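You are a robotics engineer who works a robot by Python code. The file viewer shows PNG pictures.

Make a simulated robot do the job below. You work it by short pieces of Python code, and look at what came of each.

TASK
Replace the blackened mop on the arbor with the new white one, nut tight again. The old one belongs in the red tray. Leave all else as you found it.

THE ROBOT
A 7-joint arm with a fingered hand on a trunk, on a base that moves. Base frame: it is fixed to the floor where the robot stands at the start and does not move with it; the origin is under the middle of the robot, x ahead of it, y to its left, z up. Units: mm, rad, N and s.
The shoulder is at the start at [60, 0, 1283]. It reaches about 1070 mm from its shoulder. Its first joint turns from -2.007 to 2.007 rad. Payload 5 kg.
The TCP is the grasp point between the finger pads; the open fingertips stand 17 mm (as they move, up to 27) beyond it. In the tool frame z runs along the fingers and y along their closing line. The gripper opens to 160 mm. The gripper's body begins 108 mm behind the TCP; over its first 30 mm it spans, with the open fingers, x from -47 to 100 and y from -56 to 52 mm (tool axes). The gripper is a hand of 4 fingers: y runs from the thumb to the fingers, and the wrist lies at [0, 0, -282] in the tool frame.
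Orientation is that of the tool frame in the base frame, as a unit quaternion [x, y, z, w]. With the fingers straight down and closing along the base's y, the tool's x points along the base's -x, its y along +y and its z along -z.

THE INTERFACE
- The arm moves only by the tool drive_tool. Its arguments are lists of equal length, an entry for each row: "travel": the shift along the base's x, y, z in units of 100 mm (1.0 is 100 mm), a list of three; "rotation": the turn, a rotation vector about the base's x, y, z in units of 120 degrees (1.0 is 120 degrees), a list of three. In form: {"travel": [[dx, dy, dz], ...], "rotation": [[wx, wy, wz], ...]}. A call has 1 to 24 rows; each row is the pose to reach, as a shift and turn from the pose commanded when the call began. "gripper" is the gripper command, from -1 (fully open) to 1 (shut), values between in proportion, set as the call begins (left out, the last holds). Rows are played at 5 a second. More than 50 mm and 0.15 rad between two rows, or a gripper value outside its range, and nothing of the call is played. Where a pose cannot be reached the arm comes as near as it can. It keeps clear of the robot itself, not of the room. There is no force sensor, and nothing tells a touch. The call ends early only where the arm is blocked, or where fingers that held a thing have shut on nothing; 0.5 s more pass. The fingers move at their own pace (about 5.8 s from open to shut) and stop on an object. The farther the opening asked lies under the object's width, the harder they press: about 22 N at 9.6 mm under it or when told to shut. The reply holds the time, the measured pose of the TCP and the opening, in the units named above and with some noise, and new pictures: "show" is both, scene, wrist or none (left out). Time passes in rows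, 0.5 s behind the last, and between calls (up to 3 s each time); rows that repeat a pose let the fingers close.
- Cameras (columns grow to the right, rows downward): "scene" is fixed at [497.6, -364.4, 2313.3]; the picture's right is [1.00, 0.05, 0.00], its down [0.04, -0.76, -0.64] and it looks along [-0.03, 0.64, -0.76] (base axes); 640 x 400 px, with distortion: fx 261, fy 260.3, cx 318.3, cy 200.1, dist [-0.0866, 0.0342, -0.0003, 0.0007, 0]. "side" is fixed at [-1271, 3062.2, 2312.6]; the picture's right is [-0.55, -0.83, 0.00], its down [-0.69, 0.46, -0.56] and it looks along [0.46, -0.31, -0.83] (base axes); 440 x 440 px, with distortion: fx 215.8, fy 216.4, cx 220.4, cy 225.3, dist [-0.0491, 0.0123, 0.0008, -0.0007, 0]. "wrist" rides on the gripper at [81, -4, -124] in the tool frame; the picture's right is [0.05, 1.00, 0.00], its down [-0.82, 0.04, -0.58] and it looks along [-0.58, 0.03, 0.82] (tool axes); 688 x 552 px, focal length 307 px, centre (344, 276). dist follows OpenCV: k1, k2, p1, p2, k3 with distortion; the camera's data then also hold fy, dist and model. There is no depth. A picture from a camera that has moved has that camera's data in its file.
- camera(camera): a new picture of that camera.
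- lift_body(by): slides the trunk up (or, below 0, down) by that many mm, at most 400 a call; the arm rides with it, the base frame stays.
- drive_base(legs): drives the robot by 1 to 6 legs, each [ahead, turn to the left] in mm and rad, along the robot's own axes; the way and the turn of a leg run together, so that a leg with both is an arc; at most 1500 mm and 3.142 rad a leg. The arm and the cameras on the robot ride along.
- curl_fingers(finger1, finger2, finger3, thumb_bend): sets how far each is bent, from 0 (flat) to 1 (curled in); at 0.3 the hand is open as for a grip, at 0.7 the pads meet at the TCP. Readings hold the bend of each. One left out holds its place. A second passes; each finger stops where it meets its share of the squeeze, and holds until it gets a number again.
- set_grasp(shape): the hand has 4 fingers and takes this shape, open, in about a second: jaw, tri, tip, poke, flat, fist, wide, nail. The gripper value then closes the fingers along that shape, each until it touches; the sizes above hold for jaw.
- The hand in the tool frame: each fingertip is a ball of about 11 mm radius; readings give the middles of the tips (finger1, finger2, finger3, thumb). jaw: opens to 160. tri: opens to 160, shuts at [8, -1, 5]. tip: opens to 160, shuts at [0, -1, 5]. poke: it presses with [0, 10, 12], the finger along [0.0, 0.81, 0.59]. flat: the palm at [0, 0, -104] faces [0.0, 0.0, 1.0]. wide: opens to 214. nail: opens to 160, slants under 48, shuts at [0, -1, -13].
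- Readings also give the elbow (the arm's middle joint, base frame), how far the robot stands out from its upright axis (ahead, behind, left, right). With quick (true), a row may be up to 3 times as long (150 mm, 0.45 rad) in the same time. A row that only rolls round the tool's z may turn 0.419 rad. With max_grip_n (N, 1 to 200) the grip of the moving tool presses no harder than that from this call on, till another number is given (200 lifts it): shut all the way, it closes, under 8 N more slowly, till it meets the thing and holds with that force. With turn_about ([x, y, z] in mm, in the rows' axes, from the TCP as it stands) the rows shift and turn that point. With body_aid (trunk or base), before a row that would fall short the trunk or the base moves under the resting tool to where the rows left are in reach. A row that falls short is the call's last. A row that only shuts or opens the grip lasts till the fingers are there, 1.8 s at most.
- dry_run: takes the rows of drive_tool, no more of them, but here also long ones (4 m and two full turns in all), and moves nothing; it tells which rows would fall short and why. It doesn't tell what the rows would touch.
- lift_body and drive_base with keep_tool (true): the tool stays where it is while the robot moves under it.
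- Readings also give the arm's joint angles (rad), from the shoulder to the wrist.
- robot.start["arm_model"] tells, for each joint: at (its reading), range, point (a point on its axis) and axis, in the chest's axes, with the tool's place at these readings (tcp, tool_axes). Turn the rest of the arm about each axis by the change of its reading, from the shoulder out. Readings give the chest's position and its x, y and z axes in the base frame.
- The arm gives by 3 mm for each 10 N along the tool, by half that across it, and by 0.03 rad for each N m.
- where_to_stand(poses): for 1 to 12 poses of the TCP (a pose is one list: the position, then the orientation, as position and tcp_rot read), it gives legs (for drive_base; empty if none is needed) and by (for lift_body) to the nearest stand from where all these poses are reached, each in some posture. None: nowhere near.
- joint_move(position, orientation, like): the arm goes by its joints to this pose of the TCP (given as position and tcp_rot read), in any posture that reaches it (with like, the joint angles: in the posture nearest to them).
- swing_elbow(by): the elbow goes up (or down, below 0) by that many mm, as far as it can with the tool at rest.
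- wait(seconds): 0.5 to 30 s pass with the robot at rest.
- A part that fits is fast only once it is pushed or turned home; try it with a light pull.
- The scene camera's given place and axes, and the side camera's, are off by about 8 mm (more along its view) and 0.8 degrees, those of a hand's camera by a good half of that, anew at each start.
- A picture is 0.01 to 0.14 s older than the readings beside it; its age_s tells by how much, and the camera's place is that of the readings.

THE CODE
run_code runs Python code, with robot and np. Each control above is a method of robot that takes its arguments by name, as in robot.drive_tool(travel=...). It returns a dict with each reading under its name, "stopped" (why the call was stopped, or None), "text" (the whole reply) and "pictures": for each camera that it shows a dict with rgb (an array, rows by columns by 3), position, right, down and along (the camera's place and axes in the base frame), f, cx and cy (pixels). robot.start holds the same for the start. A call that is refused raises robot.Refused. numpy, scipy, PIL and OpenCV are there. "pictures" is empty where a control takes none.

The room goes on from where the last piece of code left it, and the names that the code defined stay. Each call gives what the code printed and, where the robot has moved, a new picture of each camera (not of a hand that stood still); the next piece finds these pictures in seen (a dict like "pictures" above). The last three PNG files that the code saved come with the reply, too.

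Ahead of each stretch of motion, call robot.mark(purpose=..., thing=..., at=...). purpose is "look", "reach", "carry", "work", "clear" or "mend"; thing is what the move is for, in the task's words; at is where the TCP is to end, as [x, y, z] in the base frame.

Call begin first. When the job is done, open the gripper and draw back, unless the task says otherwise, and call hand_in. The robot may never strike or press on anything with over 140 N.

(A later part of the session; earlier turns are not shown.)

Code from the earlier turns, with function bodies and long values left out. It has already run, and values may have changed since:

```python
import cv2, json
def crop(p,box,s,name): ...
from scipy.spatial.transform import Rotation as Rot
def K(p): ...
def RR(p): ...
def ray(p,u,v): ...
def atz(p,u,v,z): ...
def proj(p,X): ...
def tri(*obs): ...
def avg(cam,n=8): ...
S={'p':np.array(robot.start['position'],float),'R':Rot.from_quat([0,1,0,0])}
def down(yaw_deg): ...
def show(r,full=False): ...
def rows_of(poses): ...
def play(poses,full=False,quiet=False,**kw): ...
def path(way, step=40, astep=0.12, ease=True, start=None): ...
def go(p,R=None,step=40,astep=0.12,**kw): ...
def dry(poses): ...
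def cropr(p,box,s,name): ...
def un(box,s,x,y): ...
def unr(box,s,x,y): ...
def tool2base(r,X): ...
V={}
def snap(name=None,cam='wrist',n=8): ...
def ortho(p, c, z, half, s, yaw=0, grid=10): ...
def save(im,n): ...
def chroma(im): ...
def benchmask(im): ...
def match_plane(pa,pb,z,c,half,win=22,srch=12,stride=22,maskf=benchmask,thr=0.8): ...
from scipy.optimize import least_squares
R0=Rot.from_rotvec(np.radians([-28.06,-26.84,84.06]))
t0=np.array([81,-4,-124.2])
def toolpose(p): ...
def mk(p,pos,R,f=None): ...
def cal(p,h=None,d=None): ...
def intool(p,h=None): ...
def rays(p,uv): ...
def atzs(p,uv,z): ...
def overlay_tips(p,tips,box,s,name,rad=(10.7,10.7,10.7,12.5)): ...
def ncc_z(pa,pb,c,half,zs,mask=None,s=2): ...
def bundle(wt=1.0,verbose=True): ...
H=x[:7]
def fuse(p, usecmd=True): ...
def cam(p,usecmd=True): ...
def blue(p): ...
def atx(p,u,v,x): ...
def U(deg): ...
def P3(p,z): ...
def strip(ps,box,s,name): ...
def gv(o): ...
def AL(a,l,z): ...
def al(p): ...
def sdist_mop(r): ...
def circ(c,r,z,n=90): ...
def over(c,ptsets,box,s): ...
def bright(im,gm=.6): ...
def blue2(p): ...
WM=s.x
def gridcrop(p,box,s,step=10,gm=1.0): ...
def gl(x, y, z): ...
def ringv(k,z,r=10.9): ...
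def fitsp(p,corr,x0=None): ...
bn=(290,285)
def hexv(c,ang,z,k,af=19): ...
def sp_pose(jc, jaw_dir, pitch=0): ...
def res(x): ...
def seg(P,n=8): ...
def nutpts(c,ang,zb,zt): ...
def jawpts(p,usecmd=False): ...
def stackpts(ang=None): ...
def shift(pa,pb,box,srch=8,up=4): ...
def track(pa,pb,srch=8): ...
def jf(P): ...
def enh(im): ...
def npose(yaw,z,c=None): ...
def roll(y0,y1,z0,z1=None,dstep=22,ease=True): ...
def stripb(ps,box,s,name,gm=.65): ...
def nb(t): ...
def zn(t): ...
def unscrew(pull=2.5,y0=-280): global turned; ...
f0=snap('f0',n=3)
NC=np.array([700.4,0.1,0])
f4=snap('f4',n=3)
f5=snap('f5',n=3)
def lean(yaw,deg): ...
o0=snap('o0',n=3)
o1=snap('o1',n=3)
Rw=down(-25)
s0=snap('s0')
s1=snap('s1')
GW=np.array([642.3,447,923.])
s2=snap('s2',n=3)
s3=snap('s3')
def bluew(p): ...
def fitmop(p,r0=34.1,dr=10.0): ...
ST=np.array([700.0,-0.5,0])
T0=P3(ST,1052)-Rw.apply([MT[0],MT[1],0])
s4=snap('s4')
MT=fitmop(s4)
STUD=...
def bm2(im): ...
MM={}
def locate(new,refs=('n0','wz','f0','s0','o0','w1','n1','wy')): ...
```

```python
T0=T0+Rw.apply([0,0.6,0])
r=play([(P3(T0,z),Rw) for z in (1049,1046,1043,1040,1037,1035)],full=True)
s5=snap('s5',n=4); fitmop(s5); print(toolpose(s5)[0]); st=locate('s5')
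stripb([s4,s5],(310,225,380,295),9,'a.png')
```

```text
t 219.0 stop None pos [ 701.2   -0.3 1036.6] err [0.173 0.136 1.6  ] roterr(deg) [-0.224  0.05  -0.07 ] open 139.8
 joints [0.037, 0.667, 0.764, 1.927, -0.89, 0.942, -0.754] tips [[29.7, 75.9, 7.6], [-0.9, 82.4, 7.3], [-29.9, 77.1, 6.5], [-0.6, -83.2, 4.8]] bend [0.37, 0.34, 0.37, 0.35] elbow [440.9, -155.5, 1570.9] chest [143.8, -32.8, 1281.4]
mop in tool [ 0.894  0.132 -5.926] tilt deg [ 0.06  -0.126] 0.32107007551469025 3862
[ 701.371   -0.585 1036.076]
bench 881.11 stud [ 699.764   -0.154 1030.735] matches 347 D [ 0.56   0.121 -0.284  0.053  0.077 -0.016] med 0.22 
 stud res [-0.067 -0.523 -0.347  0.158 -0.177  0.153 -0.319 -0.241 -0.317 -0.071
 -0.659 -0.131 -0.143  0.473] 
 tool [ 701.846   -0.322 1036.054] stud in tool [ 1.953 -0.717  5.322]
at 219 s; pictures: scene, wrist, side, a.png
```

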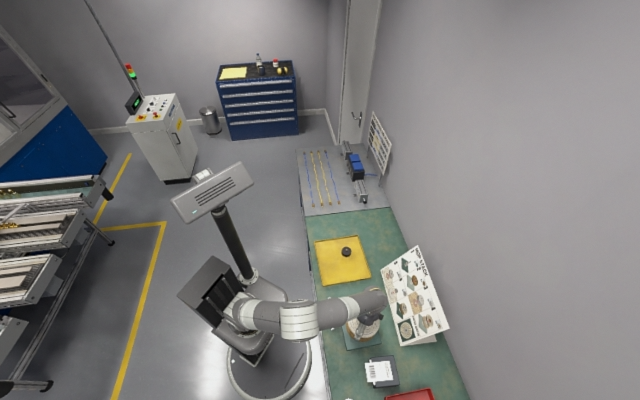

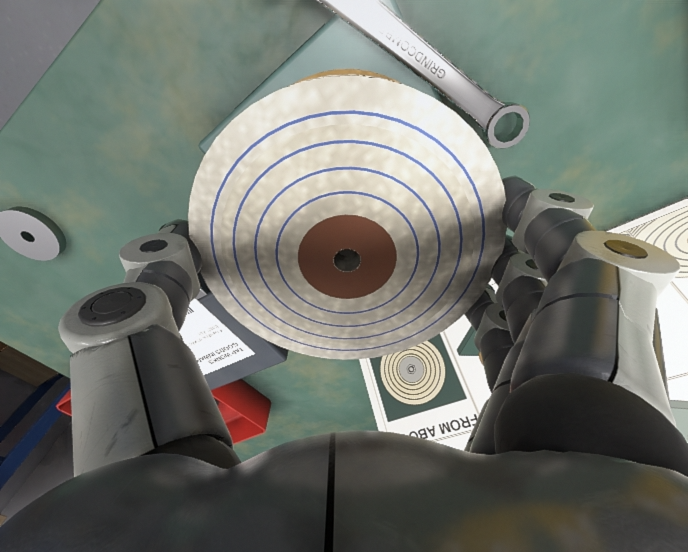

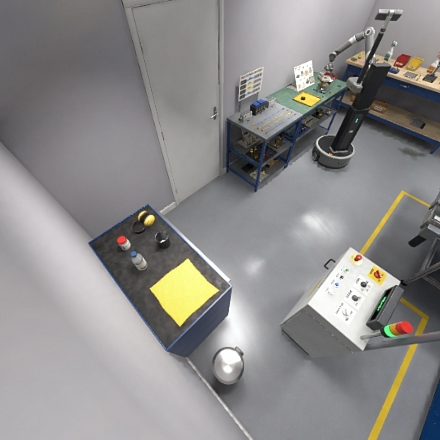

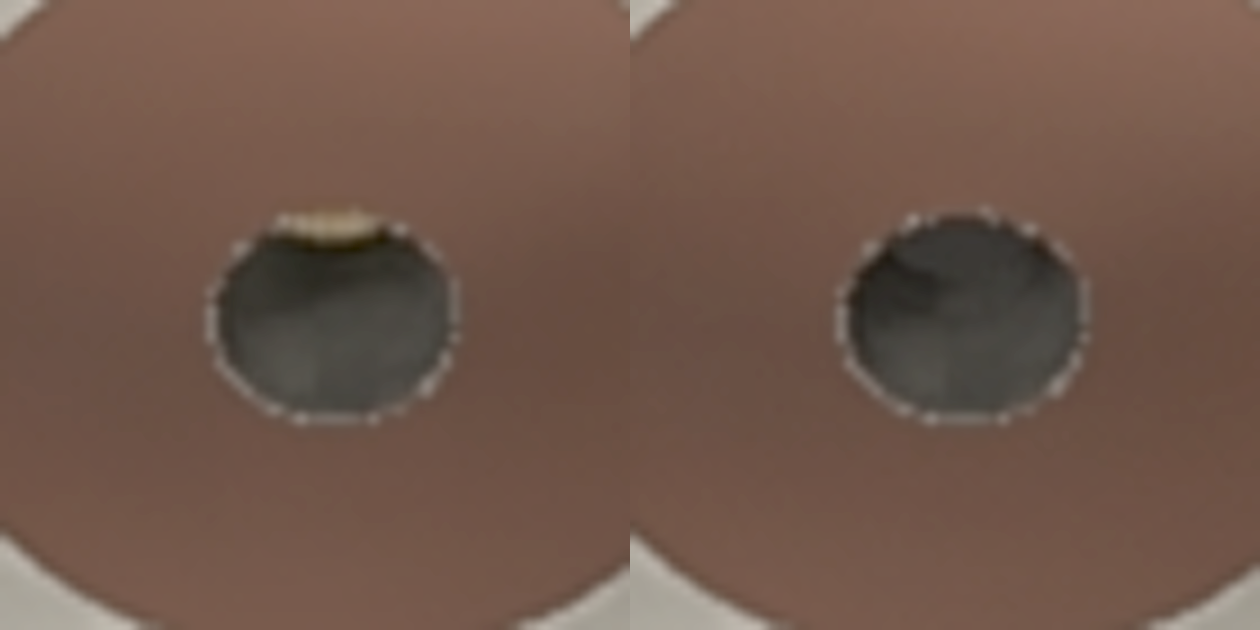

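```python
T0=T0+[-0.4,0,0]
r=play([(P3(T0,z),Rw) for z in (1031,1025,1019,1013,1007,1002,998,995.5)],full=True)
s6=snap('s6',n=4); fitmop(s6); print(toolpose(s6)[0]); st=locate('s6')
stripb([o1,s6],(290,210,400,330),6,'a.png',.8)
```

```text
t 220.9 stop None pos [700.4   0.  995.8] err [-0.227  0.436  0.3  ] roterr(deg) [-0.249 -0.062 -0.07 ] open 139.1
 joints [0.009, 0.742, 0.728, 1.936, -0.956, 0.871, -0.67] tips [[29.7, 75.9, 7.6], [-0.9, 82.4, 7.3], [-30.3, 77.8, 7.6], [0.2, -82.2, 3.7]] bend [0.37, 0.34, 0.36, 0.35] elbow [463.3, -166.8, 1545.5] chest [142.5, -32.1, 1282.9]
mop in tool [ 1.079  0.092 -7.363] tilt deg [0.203 0.141] 0.3396230584695914 4339
[701.182  -0.363 996.127]
bench 880.79 stud [ 699.89    -0.099 1030.545] matches 306 D [ 0.076 -0.126  0.363  0.047  0.131 -0.   ] med 0.22 
 stud res [-0.073 -0.522 -0.331  0.148 -0.166  0.152 -0.29  -0.224 -0.371 -0.095
 -0.648 -0.103 -0.156  0.477] 
 tool [700.867  -0.308 996.326] stud in tool [  1.001  -0.303 -34.218]
at 221 s; pictures: scene, wrist, side, a.png
```

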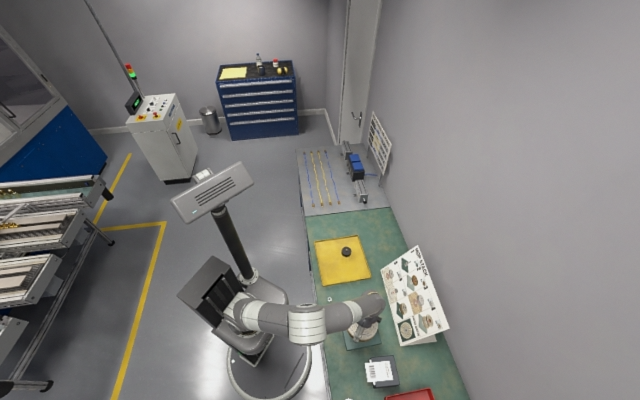

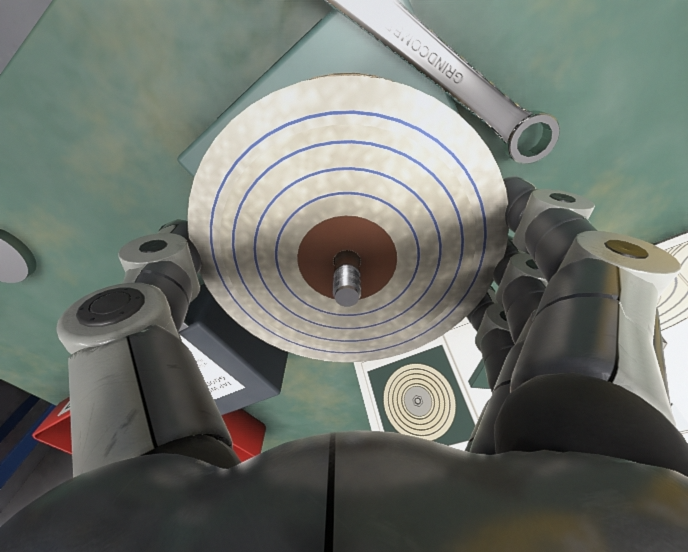

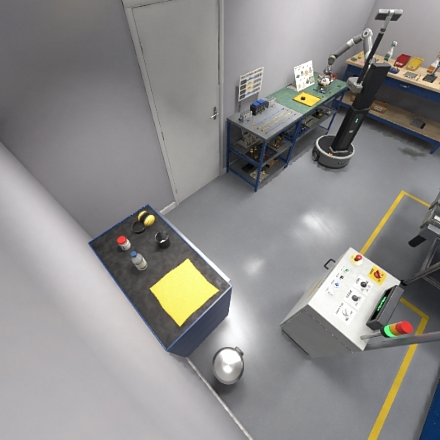

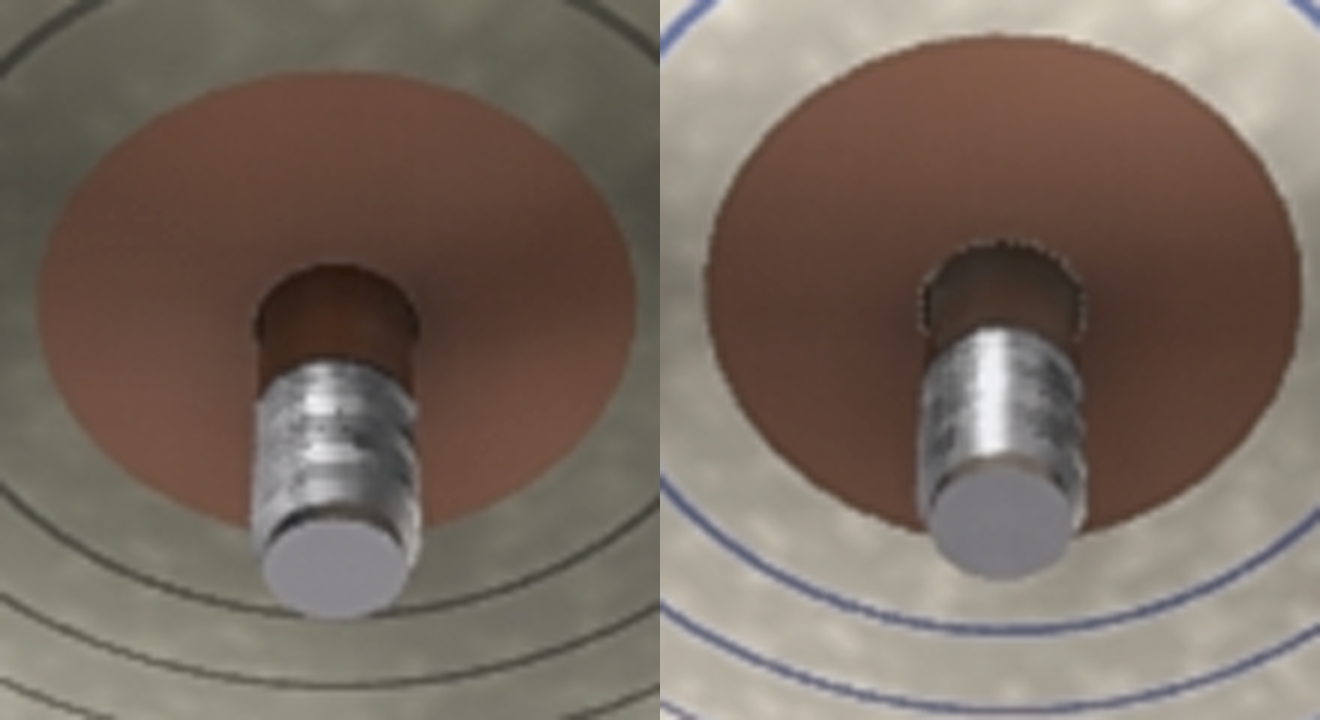

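```python
robot.mark(purpose='clear',thing='new white mop',at=[700,0,1060])
r=play([(P3(T0,996),Rw)]*3+[(P3(T0,z),Rw) for z in (1000,1012,1030,1050,1062)],gripper=1-2*172/214)
s7=snap('s7',n=3)
FP=np.array([637.6,-331,0]); Rf=down(-258)
robot.mark(purpose='reach',thing='flange',at=[637.6,-331,882])
robot.set_grasp(shape='nail')
Ff=lambda z: npose(-258,z,FP)
r=play(path([([665,-170,1062],down(-130)),([640,-320,1010],down(-235)),Ff(950)],step=35,astep=.148),gripper=gv(68),max_grip_n=200)
r=play(path([Ff(903)],step=14),full=True)
g0=snap('g0',n=4)
def circfit(p,z,c0,r0,rng=2.5,skip=None,usetool=True):
    # edge fit of a level circle, in the tool frame: gives centre and radius at plane z
    c=intool(p) if usetool else cam(p,False); gimg=cv2.GaussianBlur(p['f32'],(0,0),.7); from scipy.ndimage import map_coordinates
    c0=np.array(c0,float)
    for it in range(3):
        pts=[]
        for a in np.radians(np.arange(0,360,5)):
            if skip and abs(np.sin(a))>skip: continue
            rr=np.arange(r0-rng,r0+rng,.1); X=np.c_[c0[0]+rr*np.cos(a),c0[1]+rr*np.sin(a),rr*0+z]; uv=proj(c,X)
            v=np.stack([map_coordinates(gimg[...,k],[uv[:,1],uv[:,0]],order=1) for k in range(3)],1); d=np.convolve(np.linalg.norm(np.gradient(v,axis=0),axis=1),np.ones(5),'same'); pts.append(X[np.argmax(d),:2])
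        pts=np.array(pts); s=least_squares(lambda x:np.linalg.norm(pts-x[:2],axis=1)-x[2],[c0[0],c0[1],r0],loss='cauchy',f_scale=.2); c0=s.x[:2]; r0=s.x[2]; rng=1.2
    return s.x,round(np.median(abs(s.fun)),2)
print(circfit(f0,fuse(f0)[0][2]-1013.7,(0,0),29,4)); print(circfit(g0,fuse(g0)[0][2]-890.3,(0,0),29,4))
stripb([f0,g0],(250,170,440,320),4,'a.png')
```

```text
t 224.1 stop None pos [ 699.9   -2.4 1064.1] err [-0.727 -1.964  2.1  ] roterr(deg) [-0.273 -0.174 -0.07 ] open 169.7
t 230.3 stop None pos [ 641.9 -297.6 1018.5] err [-1.54   1.762  1.346] roterr(deg) [ 0.255  0.028 -0.304] open 67.7
t 231.9 stop None pos [ 637.3 -332.   950.5] err [ 0.287 -0.875  0.5  ] roterr(deg) [ 0.161  0.017 -0.071] open 67.7
t 233.2 stop None pos [ 637.3 -331.8  902.8] err [ 0.287 -0.675 -0.2  ] roterr(deg) [ 0.161  0.017 -0.071] open 67.7
 joints [0.024, 0.812, -0.087, 1.871, 0.01, 0.538, 2.122] tips [[30.2, 125.5, -15.7], [0.7, 44.1, 2.6], [-29.5, 125.0, -15.2], [0.8, -46.1, 1.0]] bend [0.01, 0.54, 0.01, 0.5] elbow [467.2, -203.1, 1517.8] chest [142.4, -31.8, 1281.8]
(array([ 0.318, -0.387, 29.023]), np.float64(0.1))
(array([-1.034, -0.731, 28.908]), np.float64(0.1))
at 233 s; pictures: scene, wrist, side, a.png
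```

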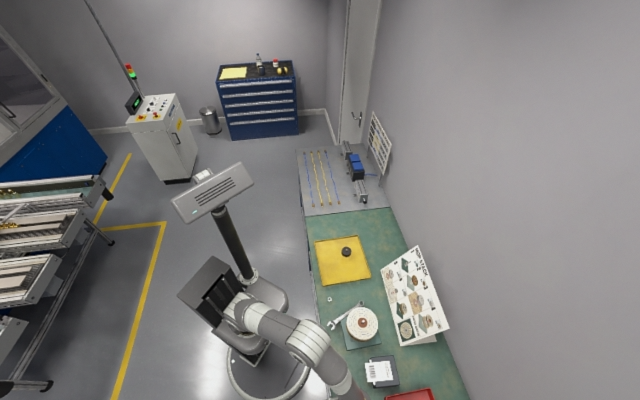

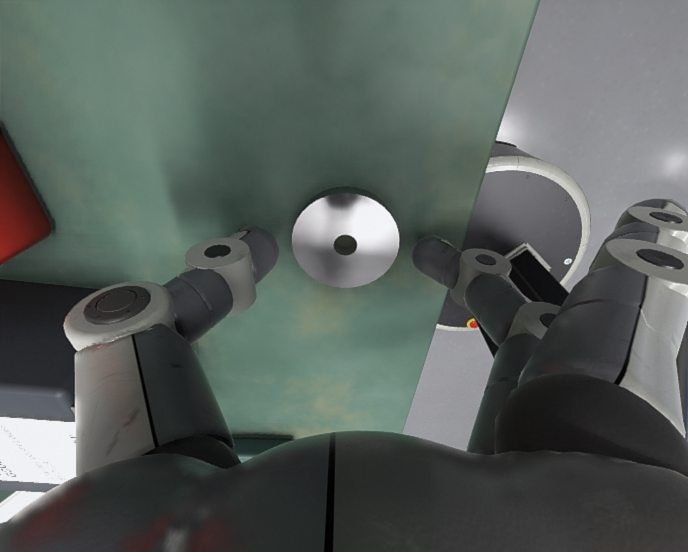

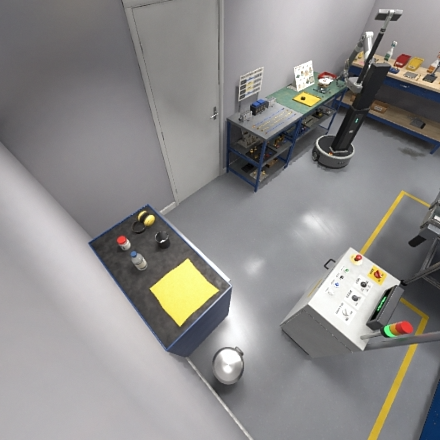

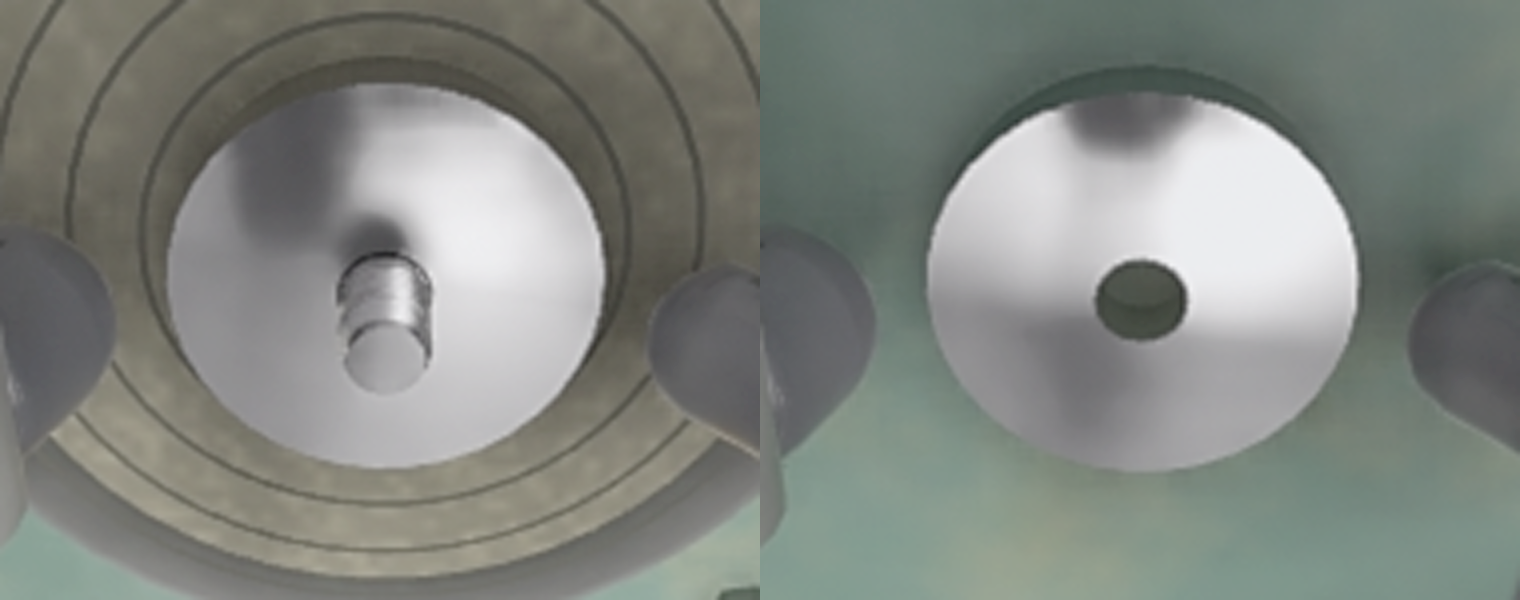

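```python
FP=FP+Rf.apply([-1.2,0,0]); dz=-124.5
r=play([Ff(z+dz) for z in (1022,1017,1013,1011)],gripper=gv(61))
r=play([Ff(z+dz) for z in (1008,1005.5,1004,1004,1004,1004,1004)],gripper=1.0,full=True)
g1=snap('g1',n=3)
robot.mark(purpose='carry',thing='flange',at=[700,0,1012])
r=play([Ff(z+dz) for z in (1006,1008,1010,1012,1014,1016,1018,1020,1023,1026,1028)],full=True)
g2=snap('g2',n=3)
stripb([g1,g2,f4],(250,170,440,320),2.8,'a.png')
```

```text
t 234.4 stop None pos [ 638.4 -329.8  890.2] err [1.636 0.151 3.7  ] roterr(deg) [ 0.174 -0.878  0.018] open 60.7
t 236.3 stop None pos [ 637.5 -331.   882.1] err [ 0.736 -1.049  2.6  ] roterr(deg) [-0.093 -0.662 -0.143] open 51.8
 joints [0.035, 0.853, -0.077, 1.864, 0.035, 0.487, 2.122] tips [[30.1, 108.1, -1.9], [-0.5, 33.2, -9.7], [-29.8, 107.1, -1.7], [-0.5, -38.6, -10.8]] bend [0.16, 0.62, 0.17, 0.43] elbow [474.8, -211.0, 1504.6] chest [142.2, -31.6, 1281.8]
t 238.8 stop None pos [ 636.8 -329.5  905.2] err [0.036 0.451 1.7  ] roterr(deg) [ 0.017 -0.161 -0.071] open 44.2
 joints [0.016, 0.805, -0.096, 1.88, 0.023, 0.536, 2.115] tips [[29.4, 94.9, 3.9], [0.0, 30.9, -10.6], [-29.6, 95.9, 3.4], [0.0, -36.8, -10.8]] bend [0.27, 0.64, 0.25, 0.5] elbow [465.1, -202.4, 1520.3] chest [142.4, -31.8, 1281.8]
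at 239 s; pictures: scene, wrist, side, a.png
```

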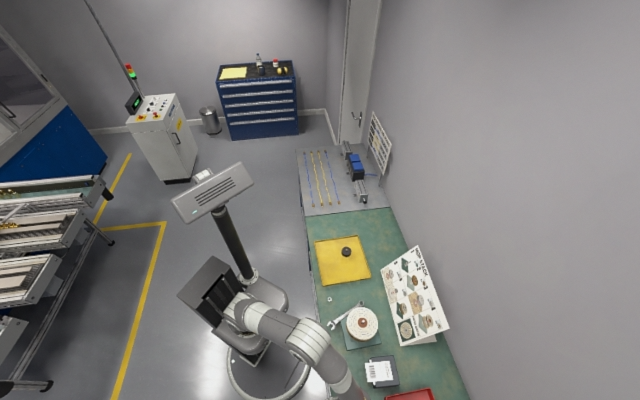

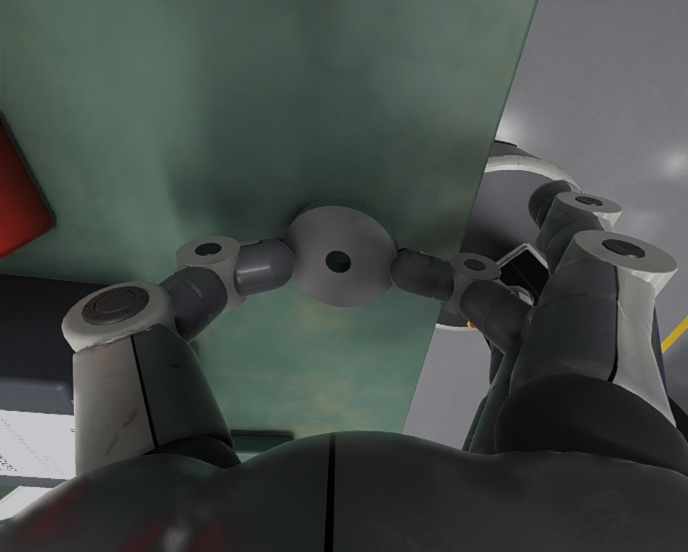

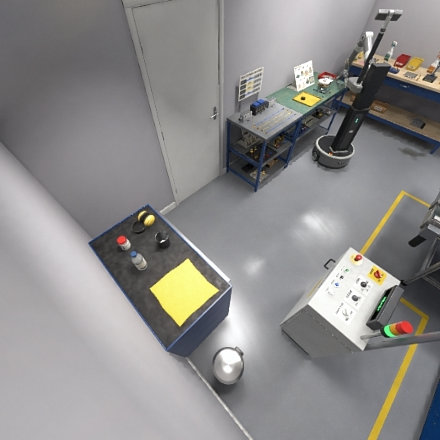

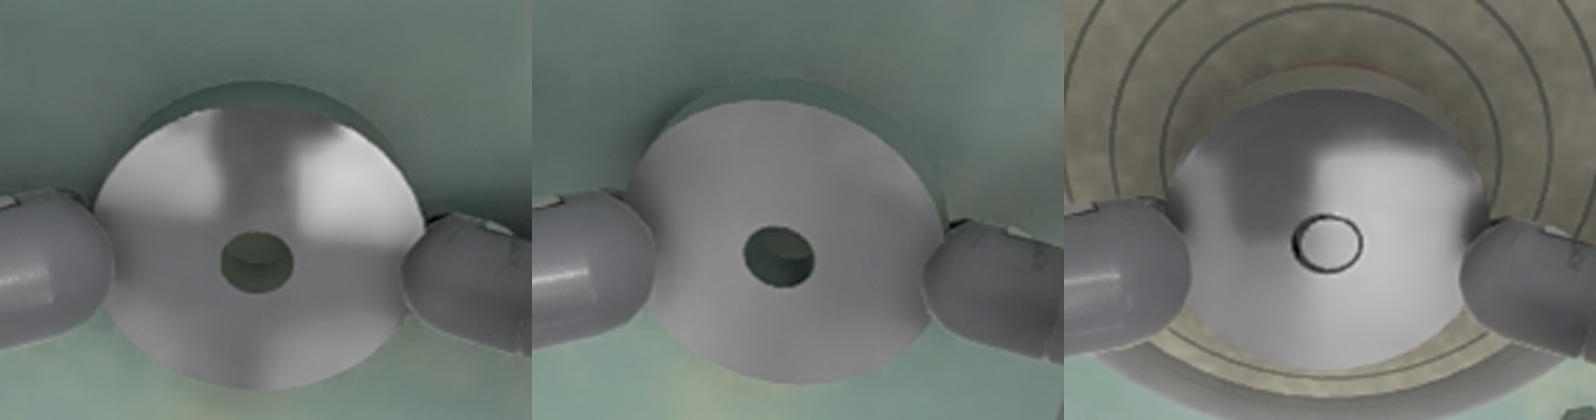

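```python
from scipy.ndimage import map_coordinates
def discfit(p,x0,r0=29.0,rng=3,skip=.9):
    c=intool(p); gimg=cv2.GaussianBlur(p['f32'],(0,0),.7); x=np.array(x0,float); o=c['position']
    for it in range(4):
        Rr=Rot.from_rotvec([np.radians(x[3]),np.radians(x[4]),0]); uvs=[];rs=[]
        for rad,sk,rg in ((r0,skip,rng),):
          for a in np.radians(np.arange(0,360,4)):
            if abs(np.sin(a))>sk and np.cos(a)<.1: continue
            if abs(np.sin(a))>.8 and np.cos(a)<0: continue
            rr=np.arange(rad-rg,rad+rg,.1); uv=proj(c,x[:3]+Rr.apply(np.c_[rr*np.cos(a),rr*np.sin(a),rr*0]))
            v=np.stack([map_coordinates(gimg[...,k],[uv[:,1],uv[:,0]],order=1) for k in range(3)],1); d=np.convolve(np.linalg.norm(np.gradient(v,axis=0),axis=1),np.ones(5),'same'); uvs.append(uv[np.argmax(d)])
        R_=rays(c,np.array(uvs))
        def res(x):
            n=Rot.from_rotvec([np.radians(x[3]),np.radians(x[4]),0]).apply([0,0,1]); X=o+R_*(((x[:3]-o)@n)/(R_@n))[:,None]; return np.linalg.norm(X-x[:3],axis=1)-r0
        s=least_squares(res,x,loss='cauchy',f_scale=.2); x=s.x; rng=max(1,rng*.6)
    print('disc',x,round(np.median(abs(s.fun)),3)); return x
discfit(g0,[0,0,13,0,0]); discfit(g1,[0,-2,-7,0,0]); discfit(f5,[0,-2,-2,0,0]); FT=discfit(g2,[-1,-3.5,-3,-10,0])
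save(gridcrop(g2,(260,180,420,320),7,gm=.6),'a.png')
```

```text
disc [-1.332 -0.679 13.439  0.128 -0.158] 0.097
disc [-0.254 -2.485 -7.101 -0.461 -0.318] 0.097
disc [ 0.278 -2.201 -1.702 -0.106 -0.208] 0.096
disc [ -0.647  -4.226  -4.942 -10.04    0.508] 0.093
at 239 s; pictures: a.png
```

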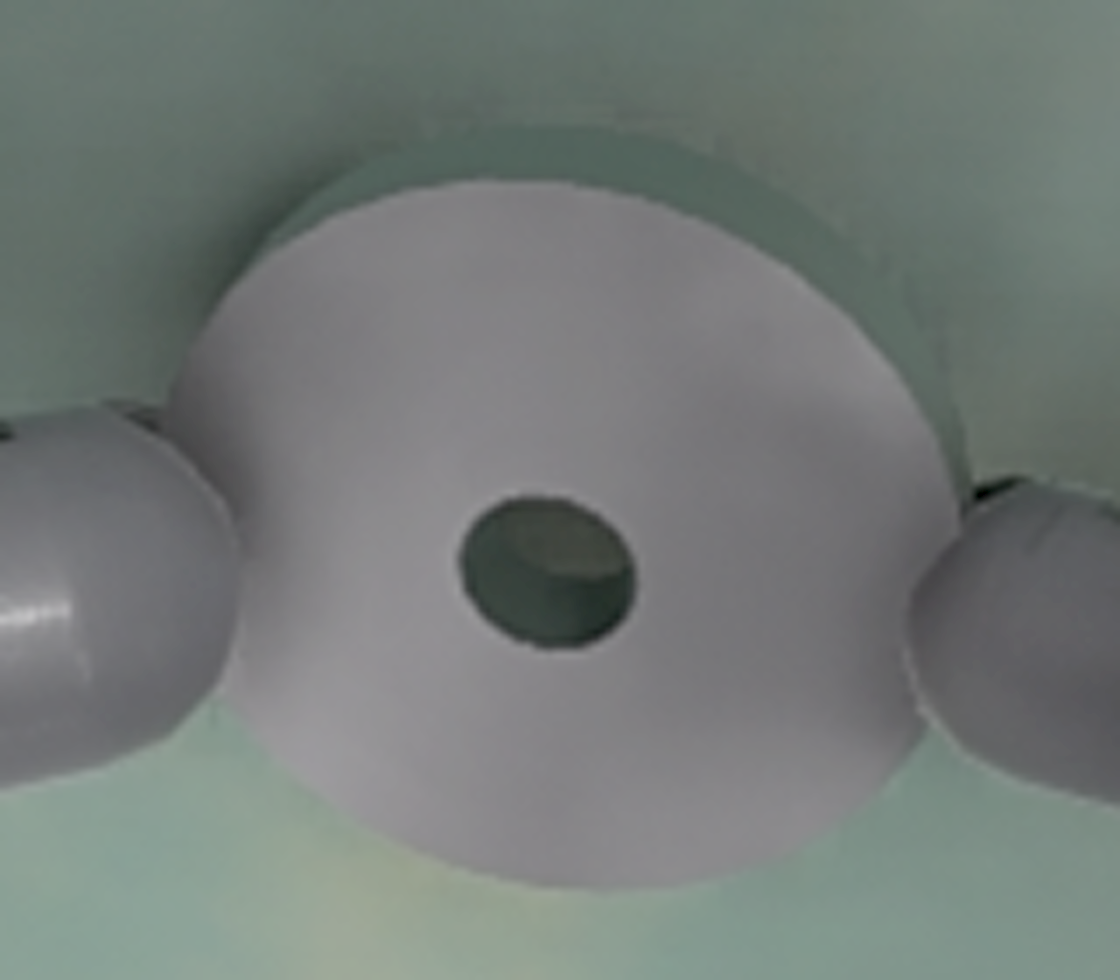

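```python
def fl_pose(c,ztop,yaw,FT):
    Rt=down(yaw)*Rot.from_rotvec([np.radians(FT[3]),np.radians(FT[4]),0]).inv(); return P3(c,ztop)-Rt.apply(FT[:3]),Rt
r=play(path([fl_pose(FP+[4,4,0],925,-258,FT)],step=6,astep=.05),full=True)
g3=snap('g3',n=4); FT2=discfit(g3,FT)
```

```text
t 240.1 stop None pos [ 637.8 -326.8  920.1] err [-0.449  0.299  0.709] roterr(deg) [-0.023  0.113 -0.02 ] open 44.2
 joints [0.236, 0.74, 0.091, 1.986, 0.147, 0.368, 1.986] tips [[29.2, 94.0, 3.1], [0.0, 30.9, -10.6], [-30.1, 94.1, 3.7], [0.0, -36.8, -10.8]] bend [0.28, 0.64, 0.27, 0.5] elbow [422.3, -240.6, 1539.7] chest [142.4, -31.9, 1281.8]
disc [-0.917 -4.081 -4.447 -9.991  0.057] 0.093
at 240 s; pictures: scene, wrist, side
```

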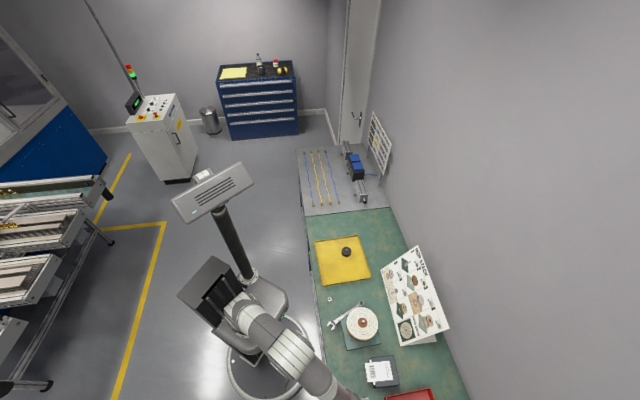

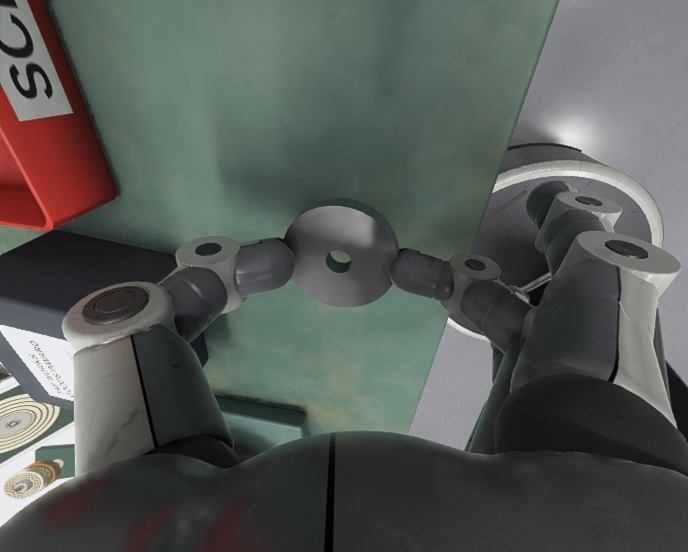

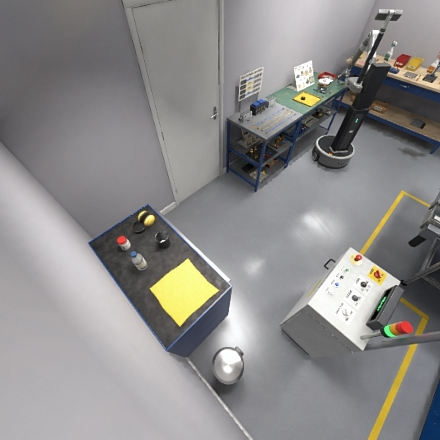

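```python
FT=(FT+FT2)/2; ST=np.array([700.0,-0.1,0])
r=play(path([fl_pose([655,-315],1000,-258,FT),fl_pose([690,-240],1050,-257,FT),fl_pose([706,-60],1066,-255,FT),fl_pose(ST,1064,-254,FT)],step=28)+[fl_pose(ST,z,-254,FT) for z in (1058,1053,1050,1049)],full=True)
g4=snap('g4',n=4); discfit(g4,FT); st=locate('g4')
def axis_err(st,FT):
    n=Rot.from_rotvec([np.radians(FT[3]),np.radians(FT[4]),0]).apply([0,0,1]); d=st-FT[:3]; e=d-n*(d@n); print('off axis (tool)',e,'depth',d@n); return S['R'].apply(e)
e=axis_err(st,FT)
save(gridcrop(g4,(260,150,420,320),6,gm=.7),'a.png')
```

```text
t 244.4 stop None pos [ 696.4   -1.9 1043.4] err [-0.662 -0.17  -0.251] roterr(deg) [ 0.112  0.159 -0.233] open 43.7
 joints [-0.546, 0.424, 0.003, 2.096, -0.047, 0.525, 2.751] tips [[29.2, 94.0, 3.1], [0.2, 31.6, -10.7], [-30.1, 94.1, 3.7], [-0.8, -37.3, -11.4]] bend [0.28, 0.64, 0.27, 0.5] elbow [390.7, -43.9, 1615.8] chest [142.4, -31.6, 1282.2]
disc [-0.927 -3.312 -4.408 -9.2    0.306] 0.065
bench 881.2 stud [ 700.007   -0.111 1030.815] matches 245 D [-0.474 -0.142 -0.74   0.135  0.086  0.038] med 0.23 
 stud res [-0.068 -0.534 -0.342  0.145 -0.102  0.126 -0.278 -0.224 -0.296 -0.075
 -0.64  -0.095 -0.174  0.483] 
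 tool [ 696.449   -1.877 1042.759] stud in tool [-0.608 -1.827 12.44 ]
off axis (tool) [ 0.09  -0.678  0.119] depth 17.278472223430516
at 244 s; pictures: scene, wrist, side, a.png
```

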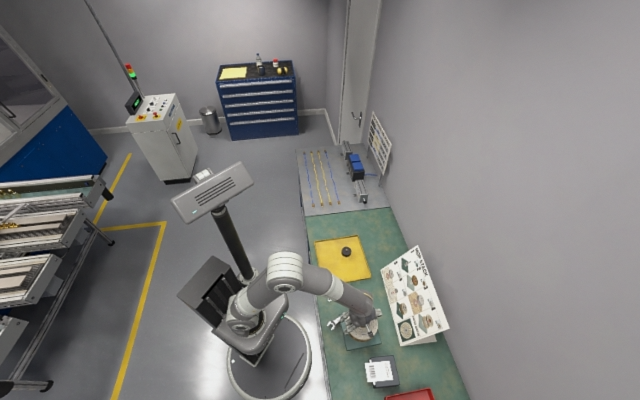

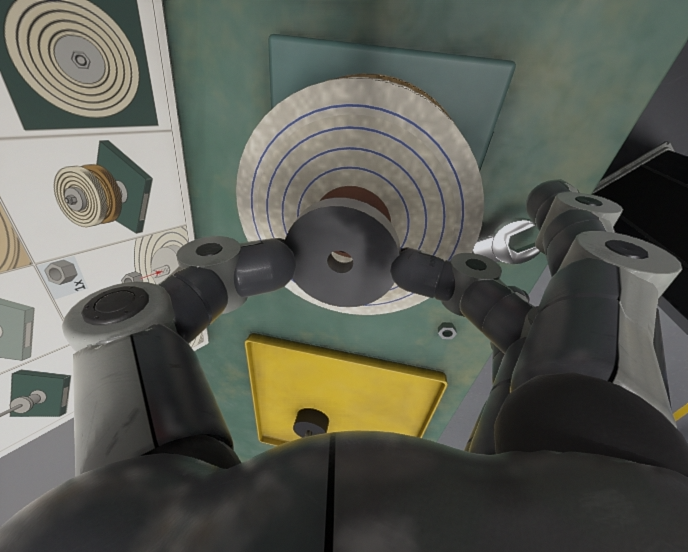

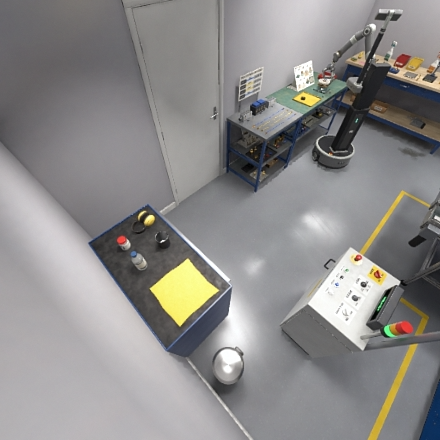

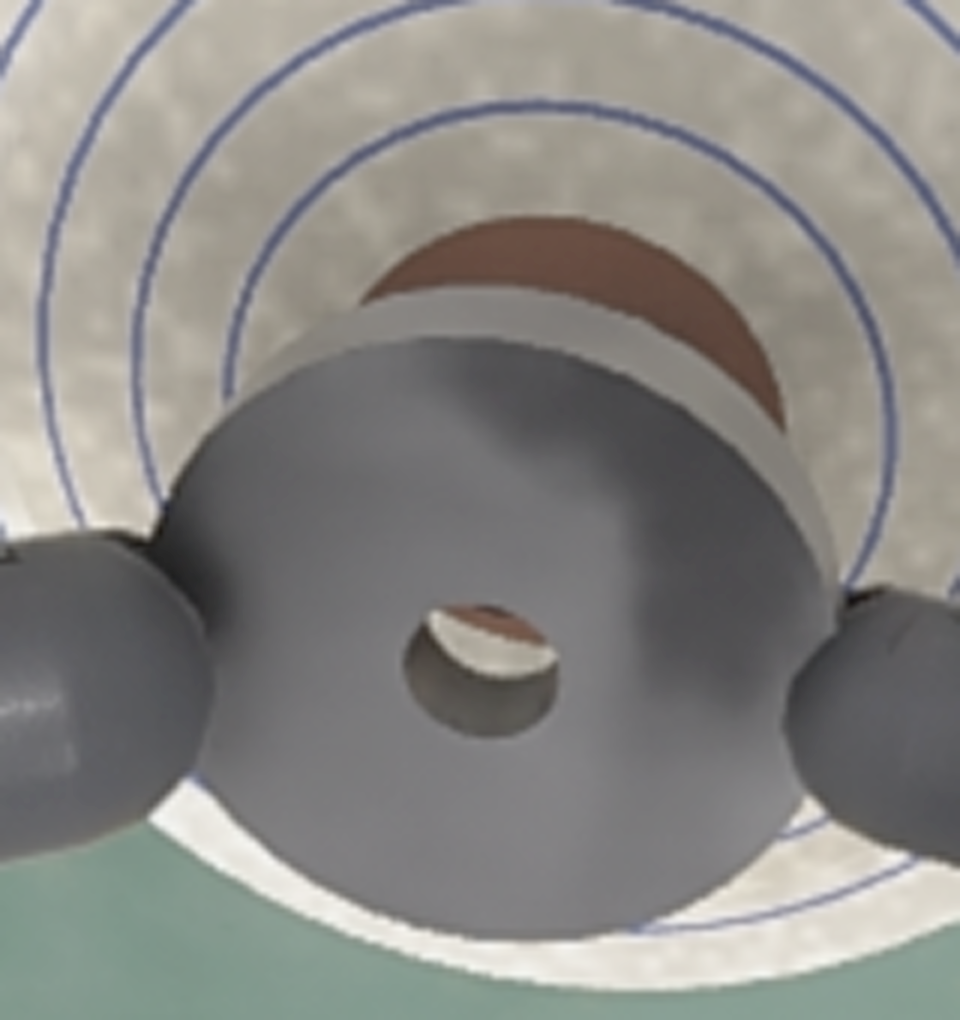

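```python
FT=discfit(g4,FT); e=axis_err(st,FT)
n_=Rot.from_rotvec([np.radians(FT[3]),np.radians(FT[4]),0]).apply([0,0,1])
CT=S['p']+S['R'].apply(st); print('stud in commanded coordinates',CT)
CT=(CT*0.75+P3(ST,CT[2])*0.25)
r=play([fl_pose(CT,z,-254,FT) for z in (1047,1044.5,1042.5,1041,1039,1037)],full=True)
g5=snap('g5',n=4); F5=discfit(g5,FT); st=locate('g5'); axis_err(st,F5)
save(gridcrop(g5,(260,150,420,320),6,gm=.7),'a.png')
```

```text
disc [-0.927 -3.312 -4.408 -9.2    0.306] 0.065
off axis (tool) [ 0.23  -1.212  0.195] depth 16.87028441838165
stud in commanded coordinates [ 700.687    0.004 1031.722]
t 245.8 stop None pos [ 697.7   -1.4 1035.6] err [-0.599  0.197  3.486] roterr(deg) [ 0.397 -0.123 -0.149] open 51.1
 joints [-0.579, 0.449, -0.033, 2.089, -0.007, 0.517, 2.721] tips [[29.2, 94.0, 3.1], [0.2, 33.2, -9.2], [-30.1, 94.1, 3.7], [-0.2, -36.2, -11.1]] bend [0.28, 0.63, 0.27, 0.5] elbow [397.3, -33.1, 1613.3] chest [141.2, -32.0, 1283.2]
disc [-0.814 -1.99  -4.558 -7.105  0.433] 0.094
bench 881.07 stud [ 700.09    -0.139 1030.733] matches 240 D [-1.144  0.118 -0.783  0.091  0.108 -0.005] med 0.22 
 stud res [-0.048 -0.538 -0.318  0.15  -0.165  0.141 -0.223 -0.179 -0.284 -0.094
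 -0.627 -0.109 -0.107  0.455] 
 tool [ 697.033   -1.164 1034.342] stud in tool [-0.106 -2.595  4.082]
off axis (tool) [ 0.644 -1.657  0.202] depth 8.504343337546187
at 246 s; pictures: scene, wrist, side, a.png
```

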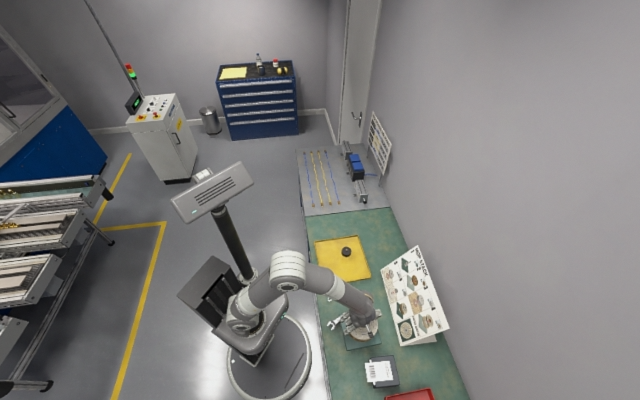

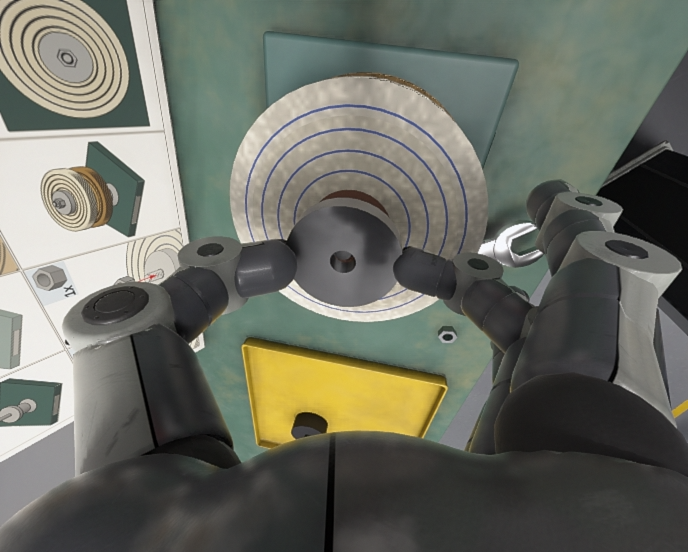

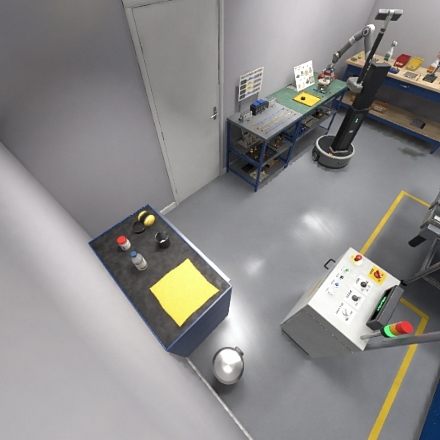

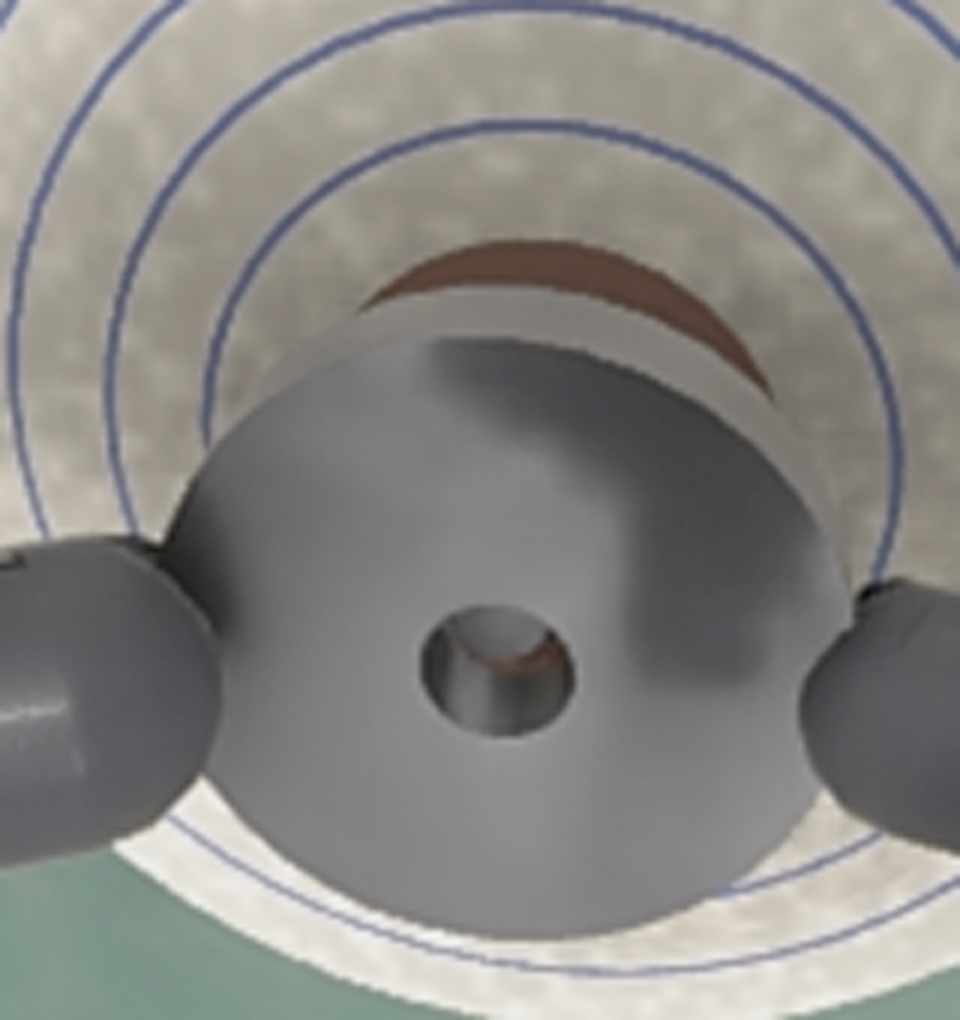

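```python
FT=F5; CT=S['p']+S['R'].apply(st); print(CT)
r=play([fl_pose(CT,z,-254,FT) for z in (1039.8,1039.8,1038.5,1037,1035.5)],full=True)
g6=snap('g6',n=4); F6=discfit(g6,FT); st=locate('g6'); axis_err(st,F6)
save(gridcrop(g6,(260,150,420,320),6,gm=.7),'a.png')
```

```text
[ 701.354   -0.589 1028.5  ]
t 247.2 stop None pos [ 698.7   -0.7 1031.8] err [-1.513  1.027  1.075] roterr(deg) [ 0.076 -0.148 -0.198] open 51.1
 joints [-0.595, 0.473, -0.047, 2.051, -0.035, 0.574, 2.721] tips [[29.2, 94.0, 3.1], [0.2, 33.2, -9.2], [-30.1, 94.1, 3.7], [-0.2, -36.2, -11.1]] bend [0.28, 0.63, 0.27, 0.5] elbow [405.7, -33.6, 1610.3] chest [141.5, -32.3, 1283.0]
disc [-0.727 -1.964 -4.499 -6.428  0.638] 0.093
bench 881.35 stud [ 699.974   -0.163 1030.883] matches 254 D [-0.318  0.063 -0.597  0.183  0.154 -0.002] med 0.23 
 stud res [-0.059 -0.545 -0.357  0.14  -0.106  0.139 -0.259 -0.206 -0.318 -0.098
 -0.641 -0.075 -0.163  0.454] 
 tool [ 699.345   -0.906 1031.285] stud in tool [-0.539 -0.751  0.506]
off axis (tool) [ 0.131  0.641 -0.074] depth 5.111130149377152
at 247 s; pictures: scene, wrist, side, a.png
```

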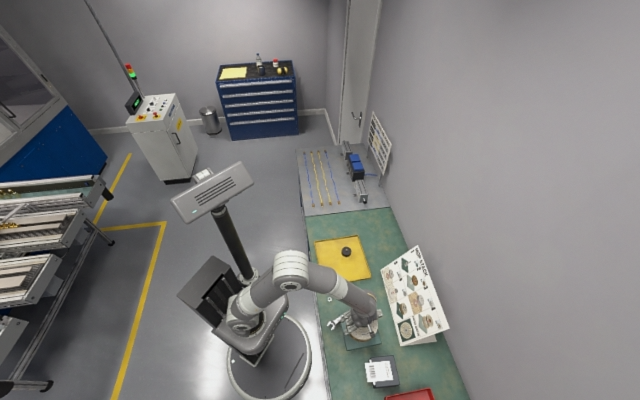

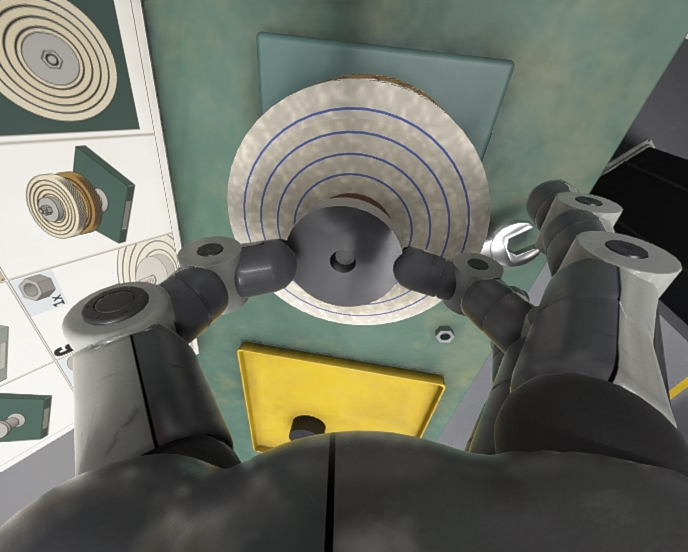

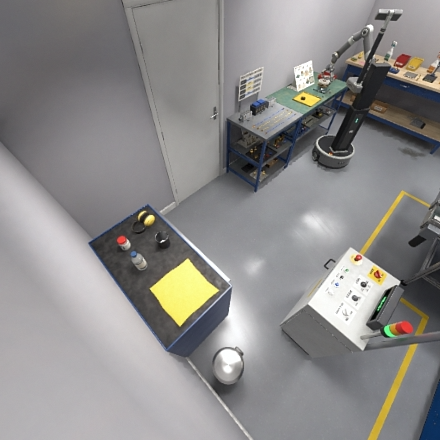

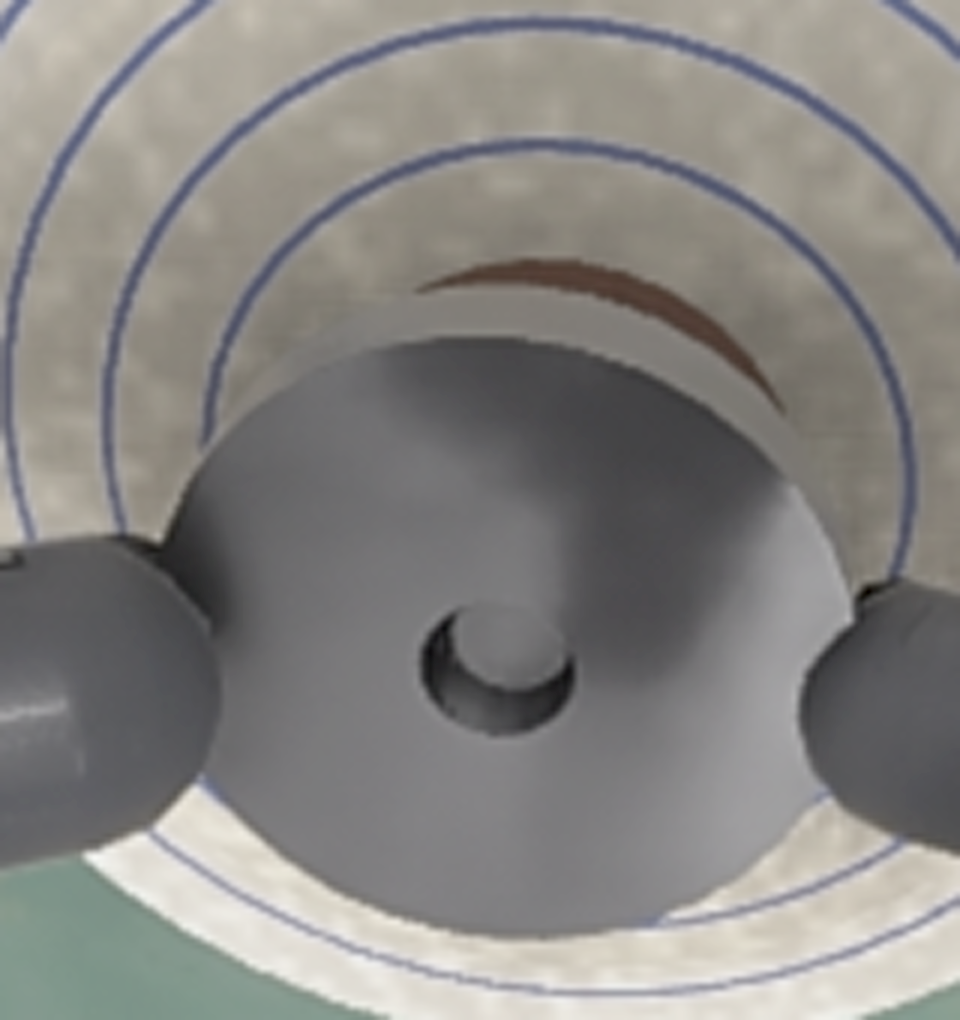

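```python
FT=F6; CT=np.array([700.7,-0.5,0])
r=play([fl_pose(CT,z,-254,FT) for z in (1033,1029.5,1026,1022.5,1019,1016.5,1015)],full=True)
g7=snap('g7',n=4); F7=discfit(g7,FT); st=locate('g7'); axis_err(st,F7)
save(gridcrop(g7,(260,150,420,320),6,gm=.7),'a.png')
```

```text
t 249.0 stop None pos [ 699.8   -0.3 1010.1] err [ 0.305  1.248 -0.201] roterr(deg) [ 0.101  0.136 -0.443] open 51.1
 joints [-0.593, 0.522, -0.045, 2.039, -0.021, 0.553, 2.721] tips [[29.2, 94.0, 3.1], [0.2, 33.2, -9.2], [-30.1, 94.1, 3.7], [-0.2, -36.2, -11.1]] bend [0.28, 0.63, 0.27, 0.5] elbow [422.8, -28.7, 1600.6] chest [141.6, -32.2, 1283.0]
disc [-0.349 -1.95  -5.193 -6.421  1.128] 0.094
bench 880.99 stud [ 699.953   -0.144 1030.677] matches 217 D [-0.228  0.096 -0.156  0.078  0.144  0.079] med 0.23 
 stud res [-0.051 -0.539 -0.33   0.142 -0.173  0.153 -0.264 -0.211 -0.316 -0.095
 -0.639 -0.1   -0.132  0.471] 
 tool [ 698.923   -0.661 1010.627] stud in tool [ -0.522  -3.284 -19.805]
off axis (tool) [ 0.115  0.307 -0.037] depth -14.670143356500613
at 249 s; pictures: scene, wrist, side, a.png
```

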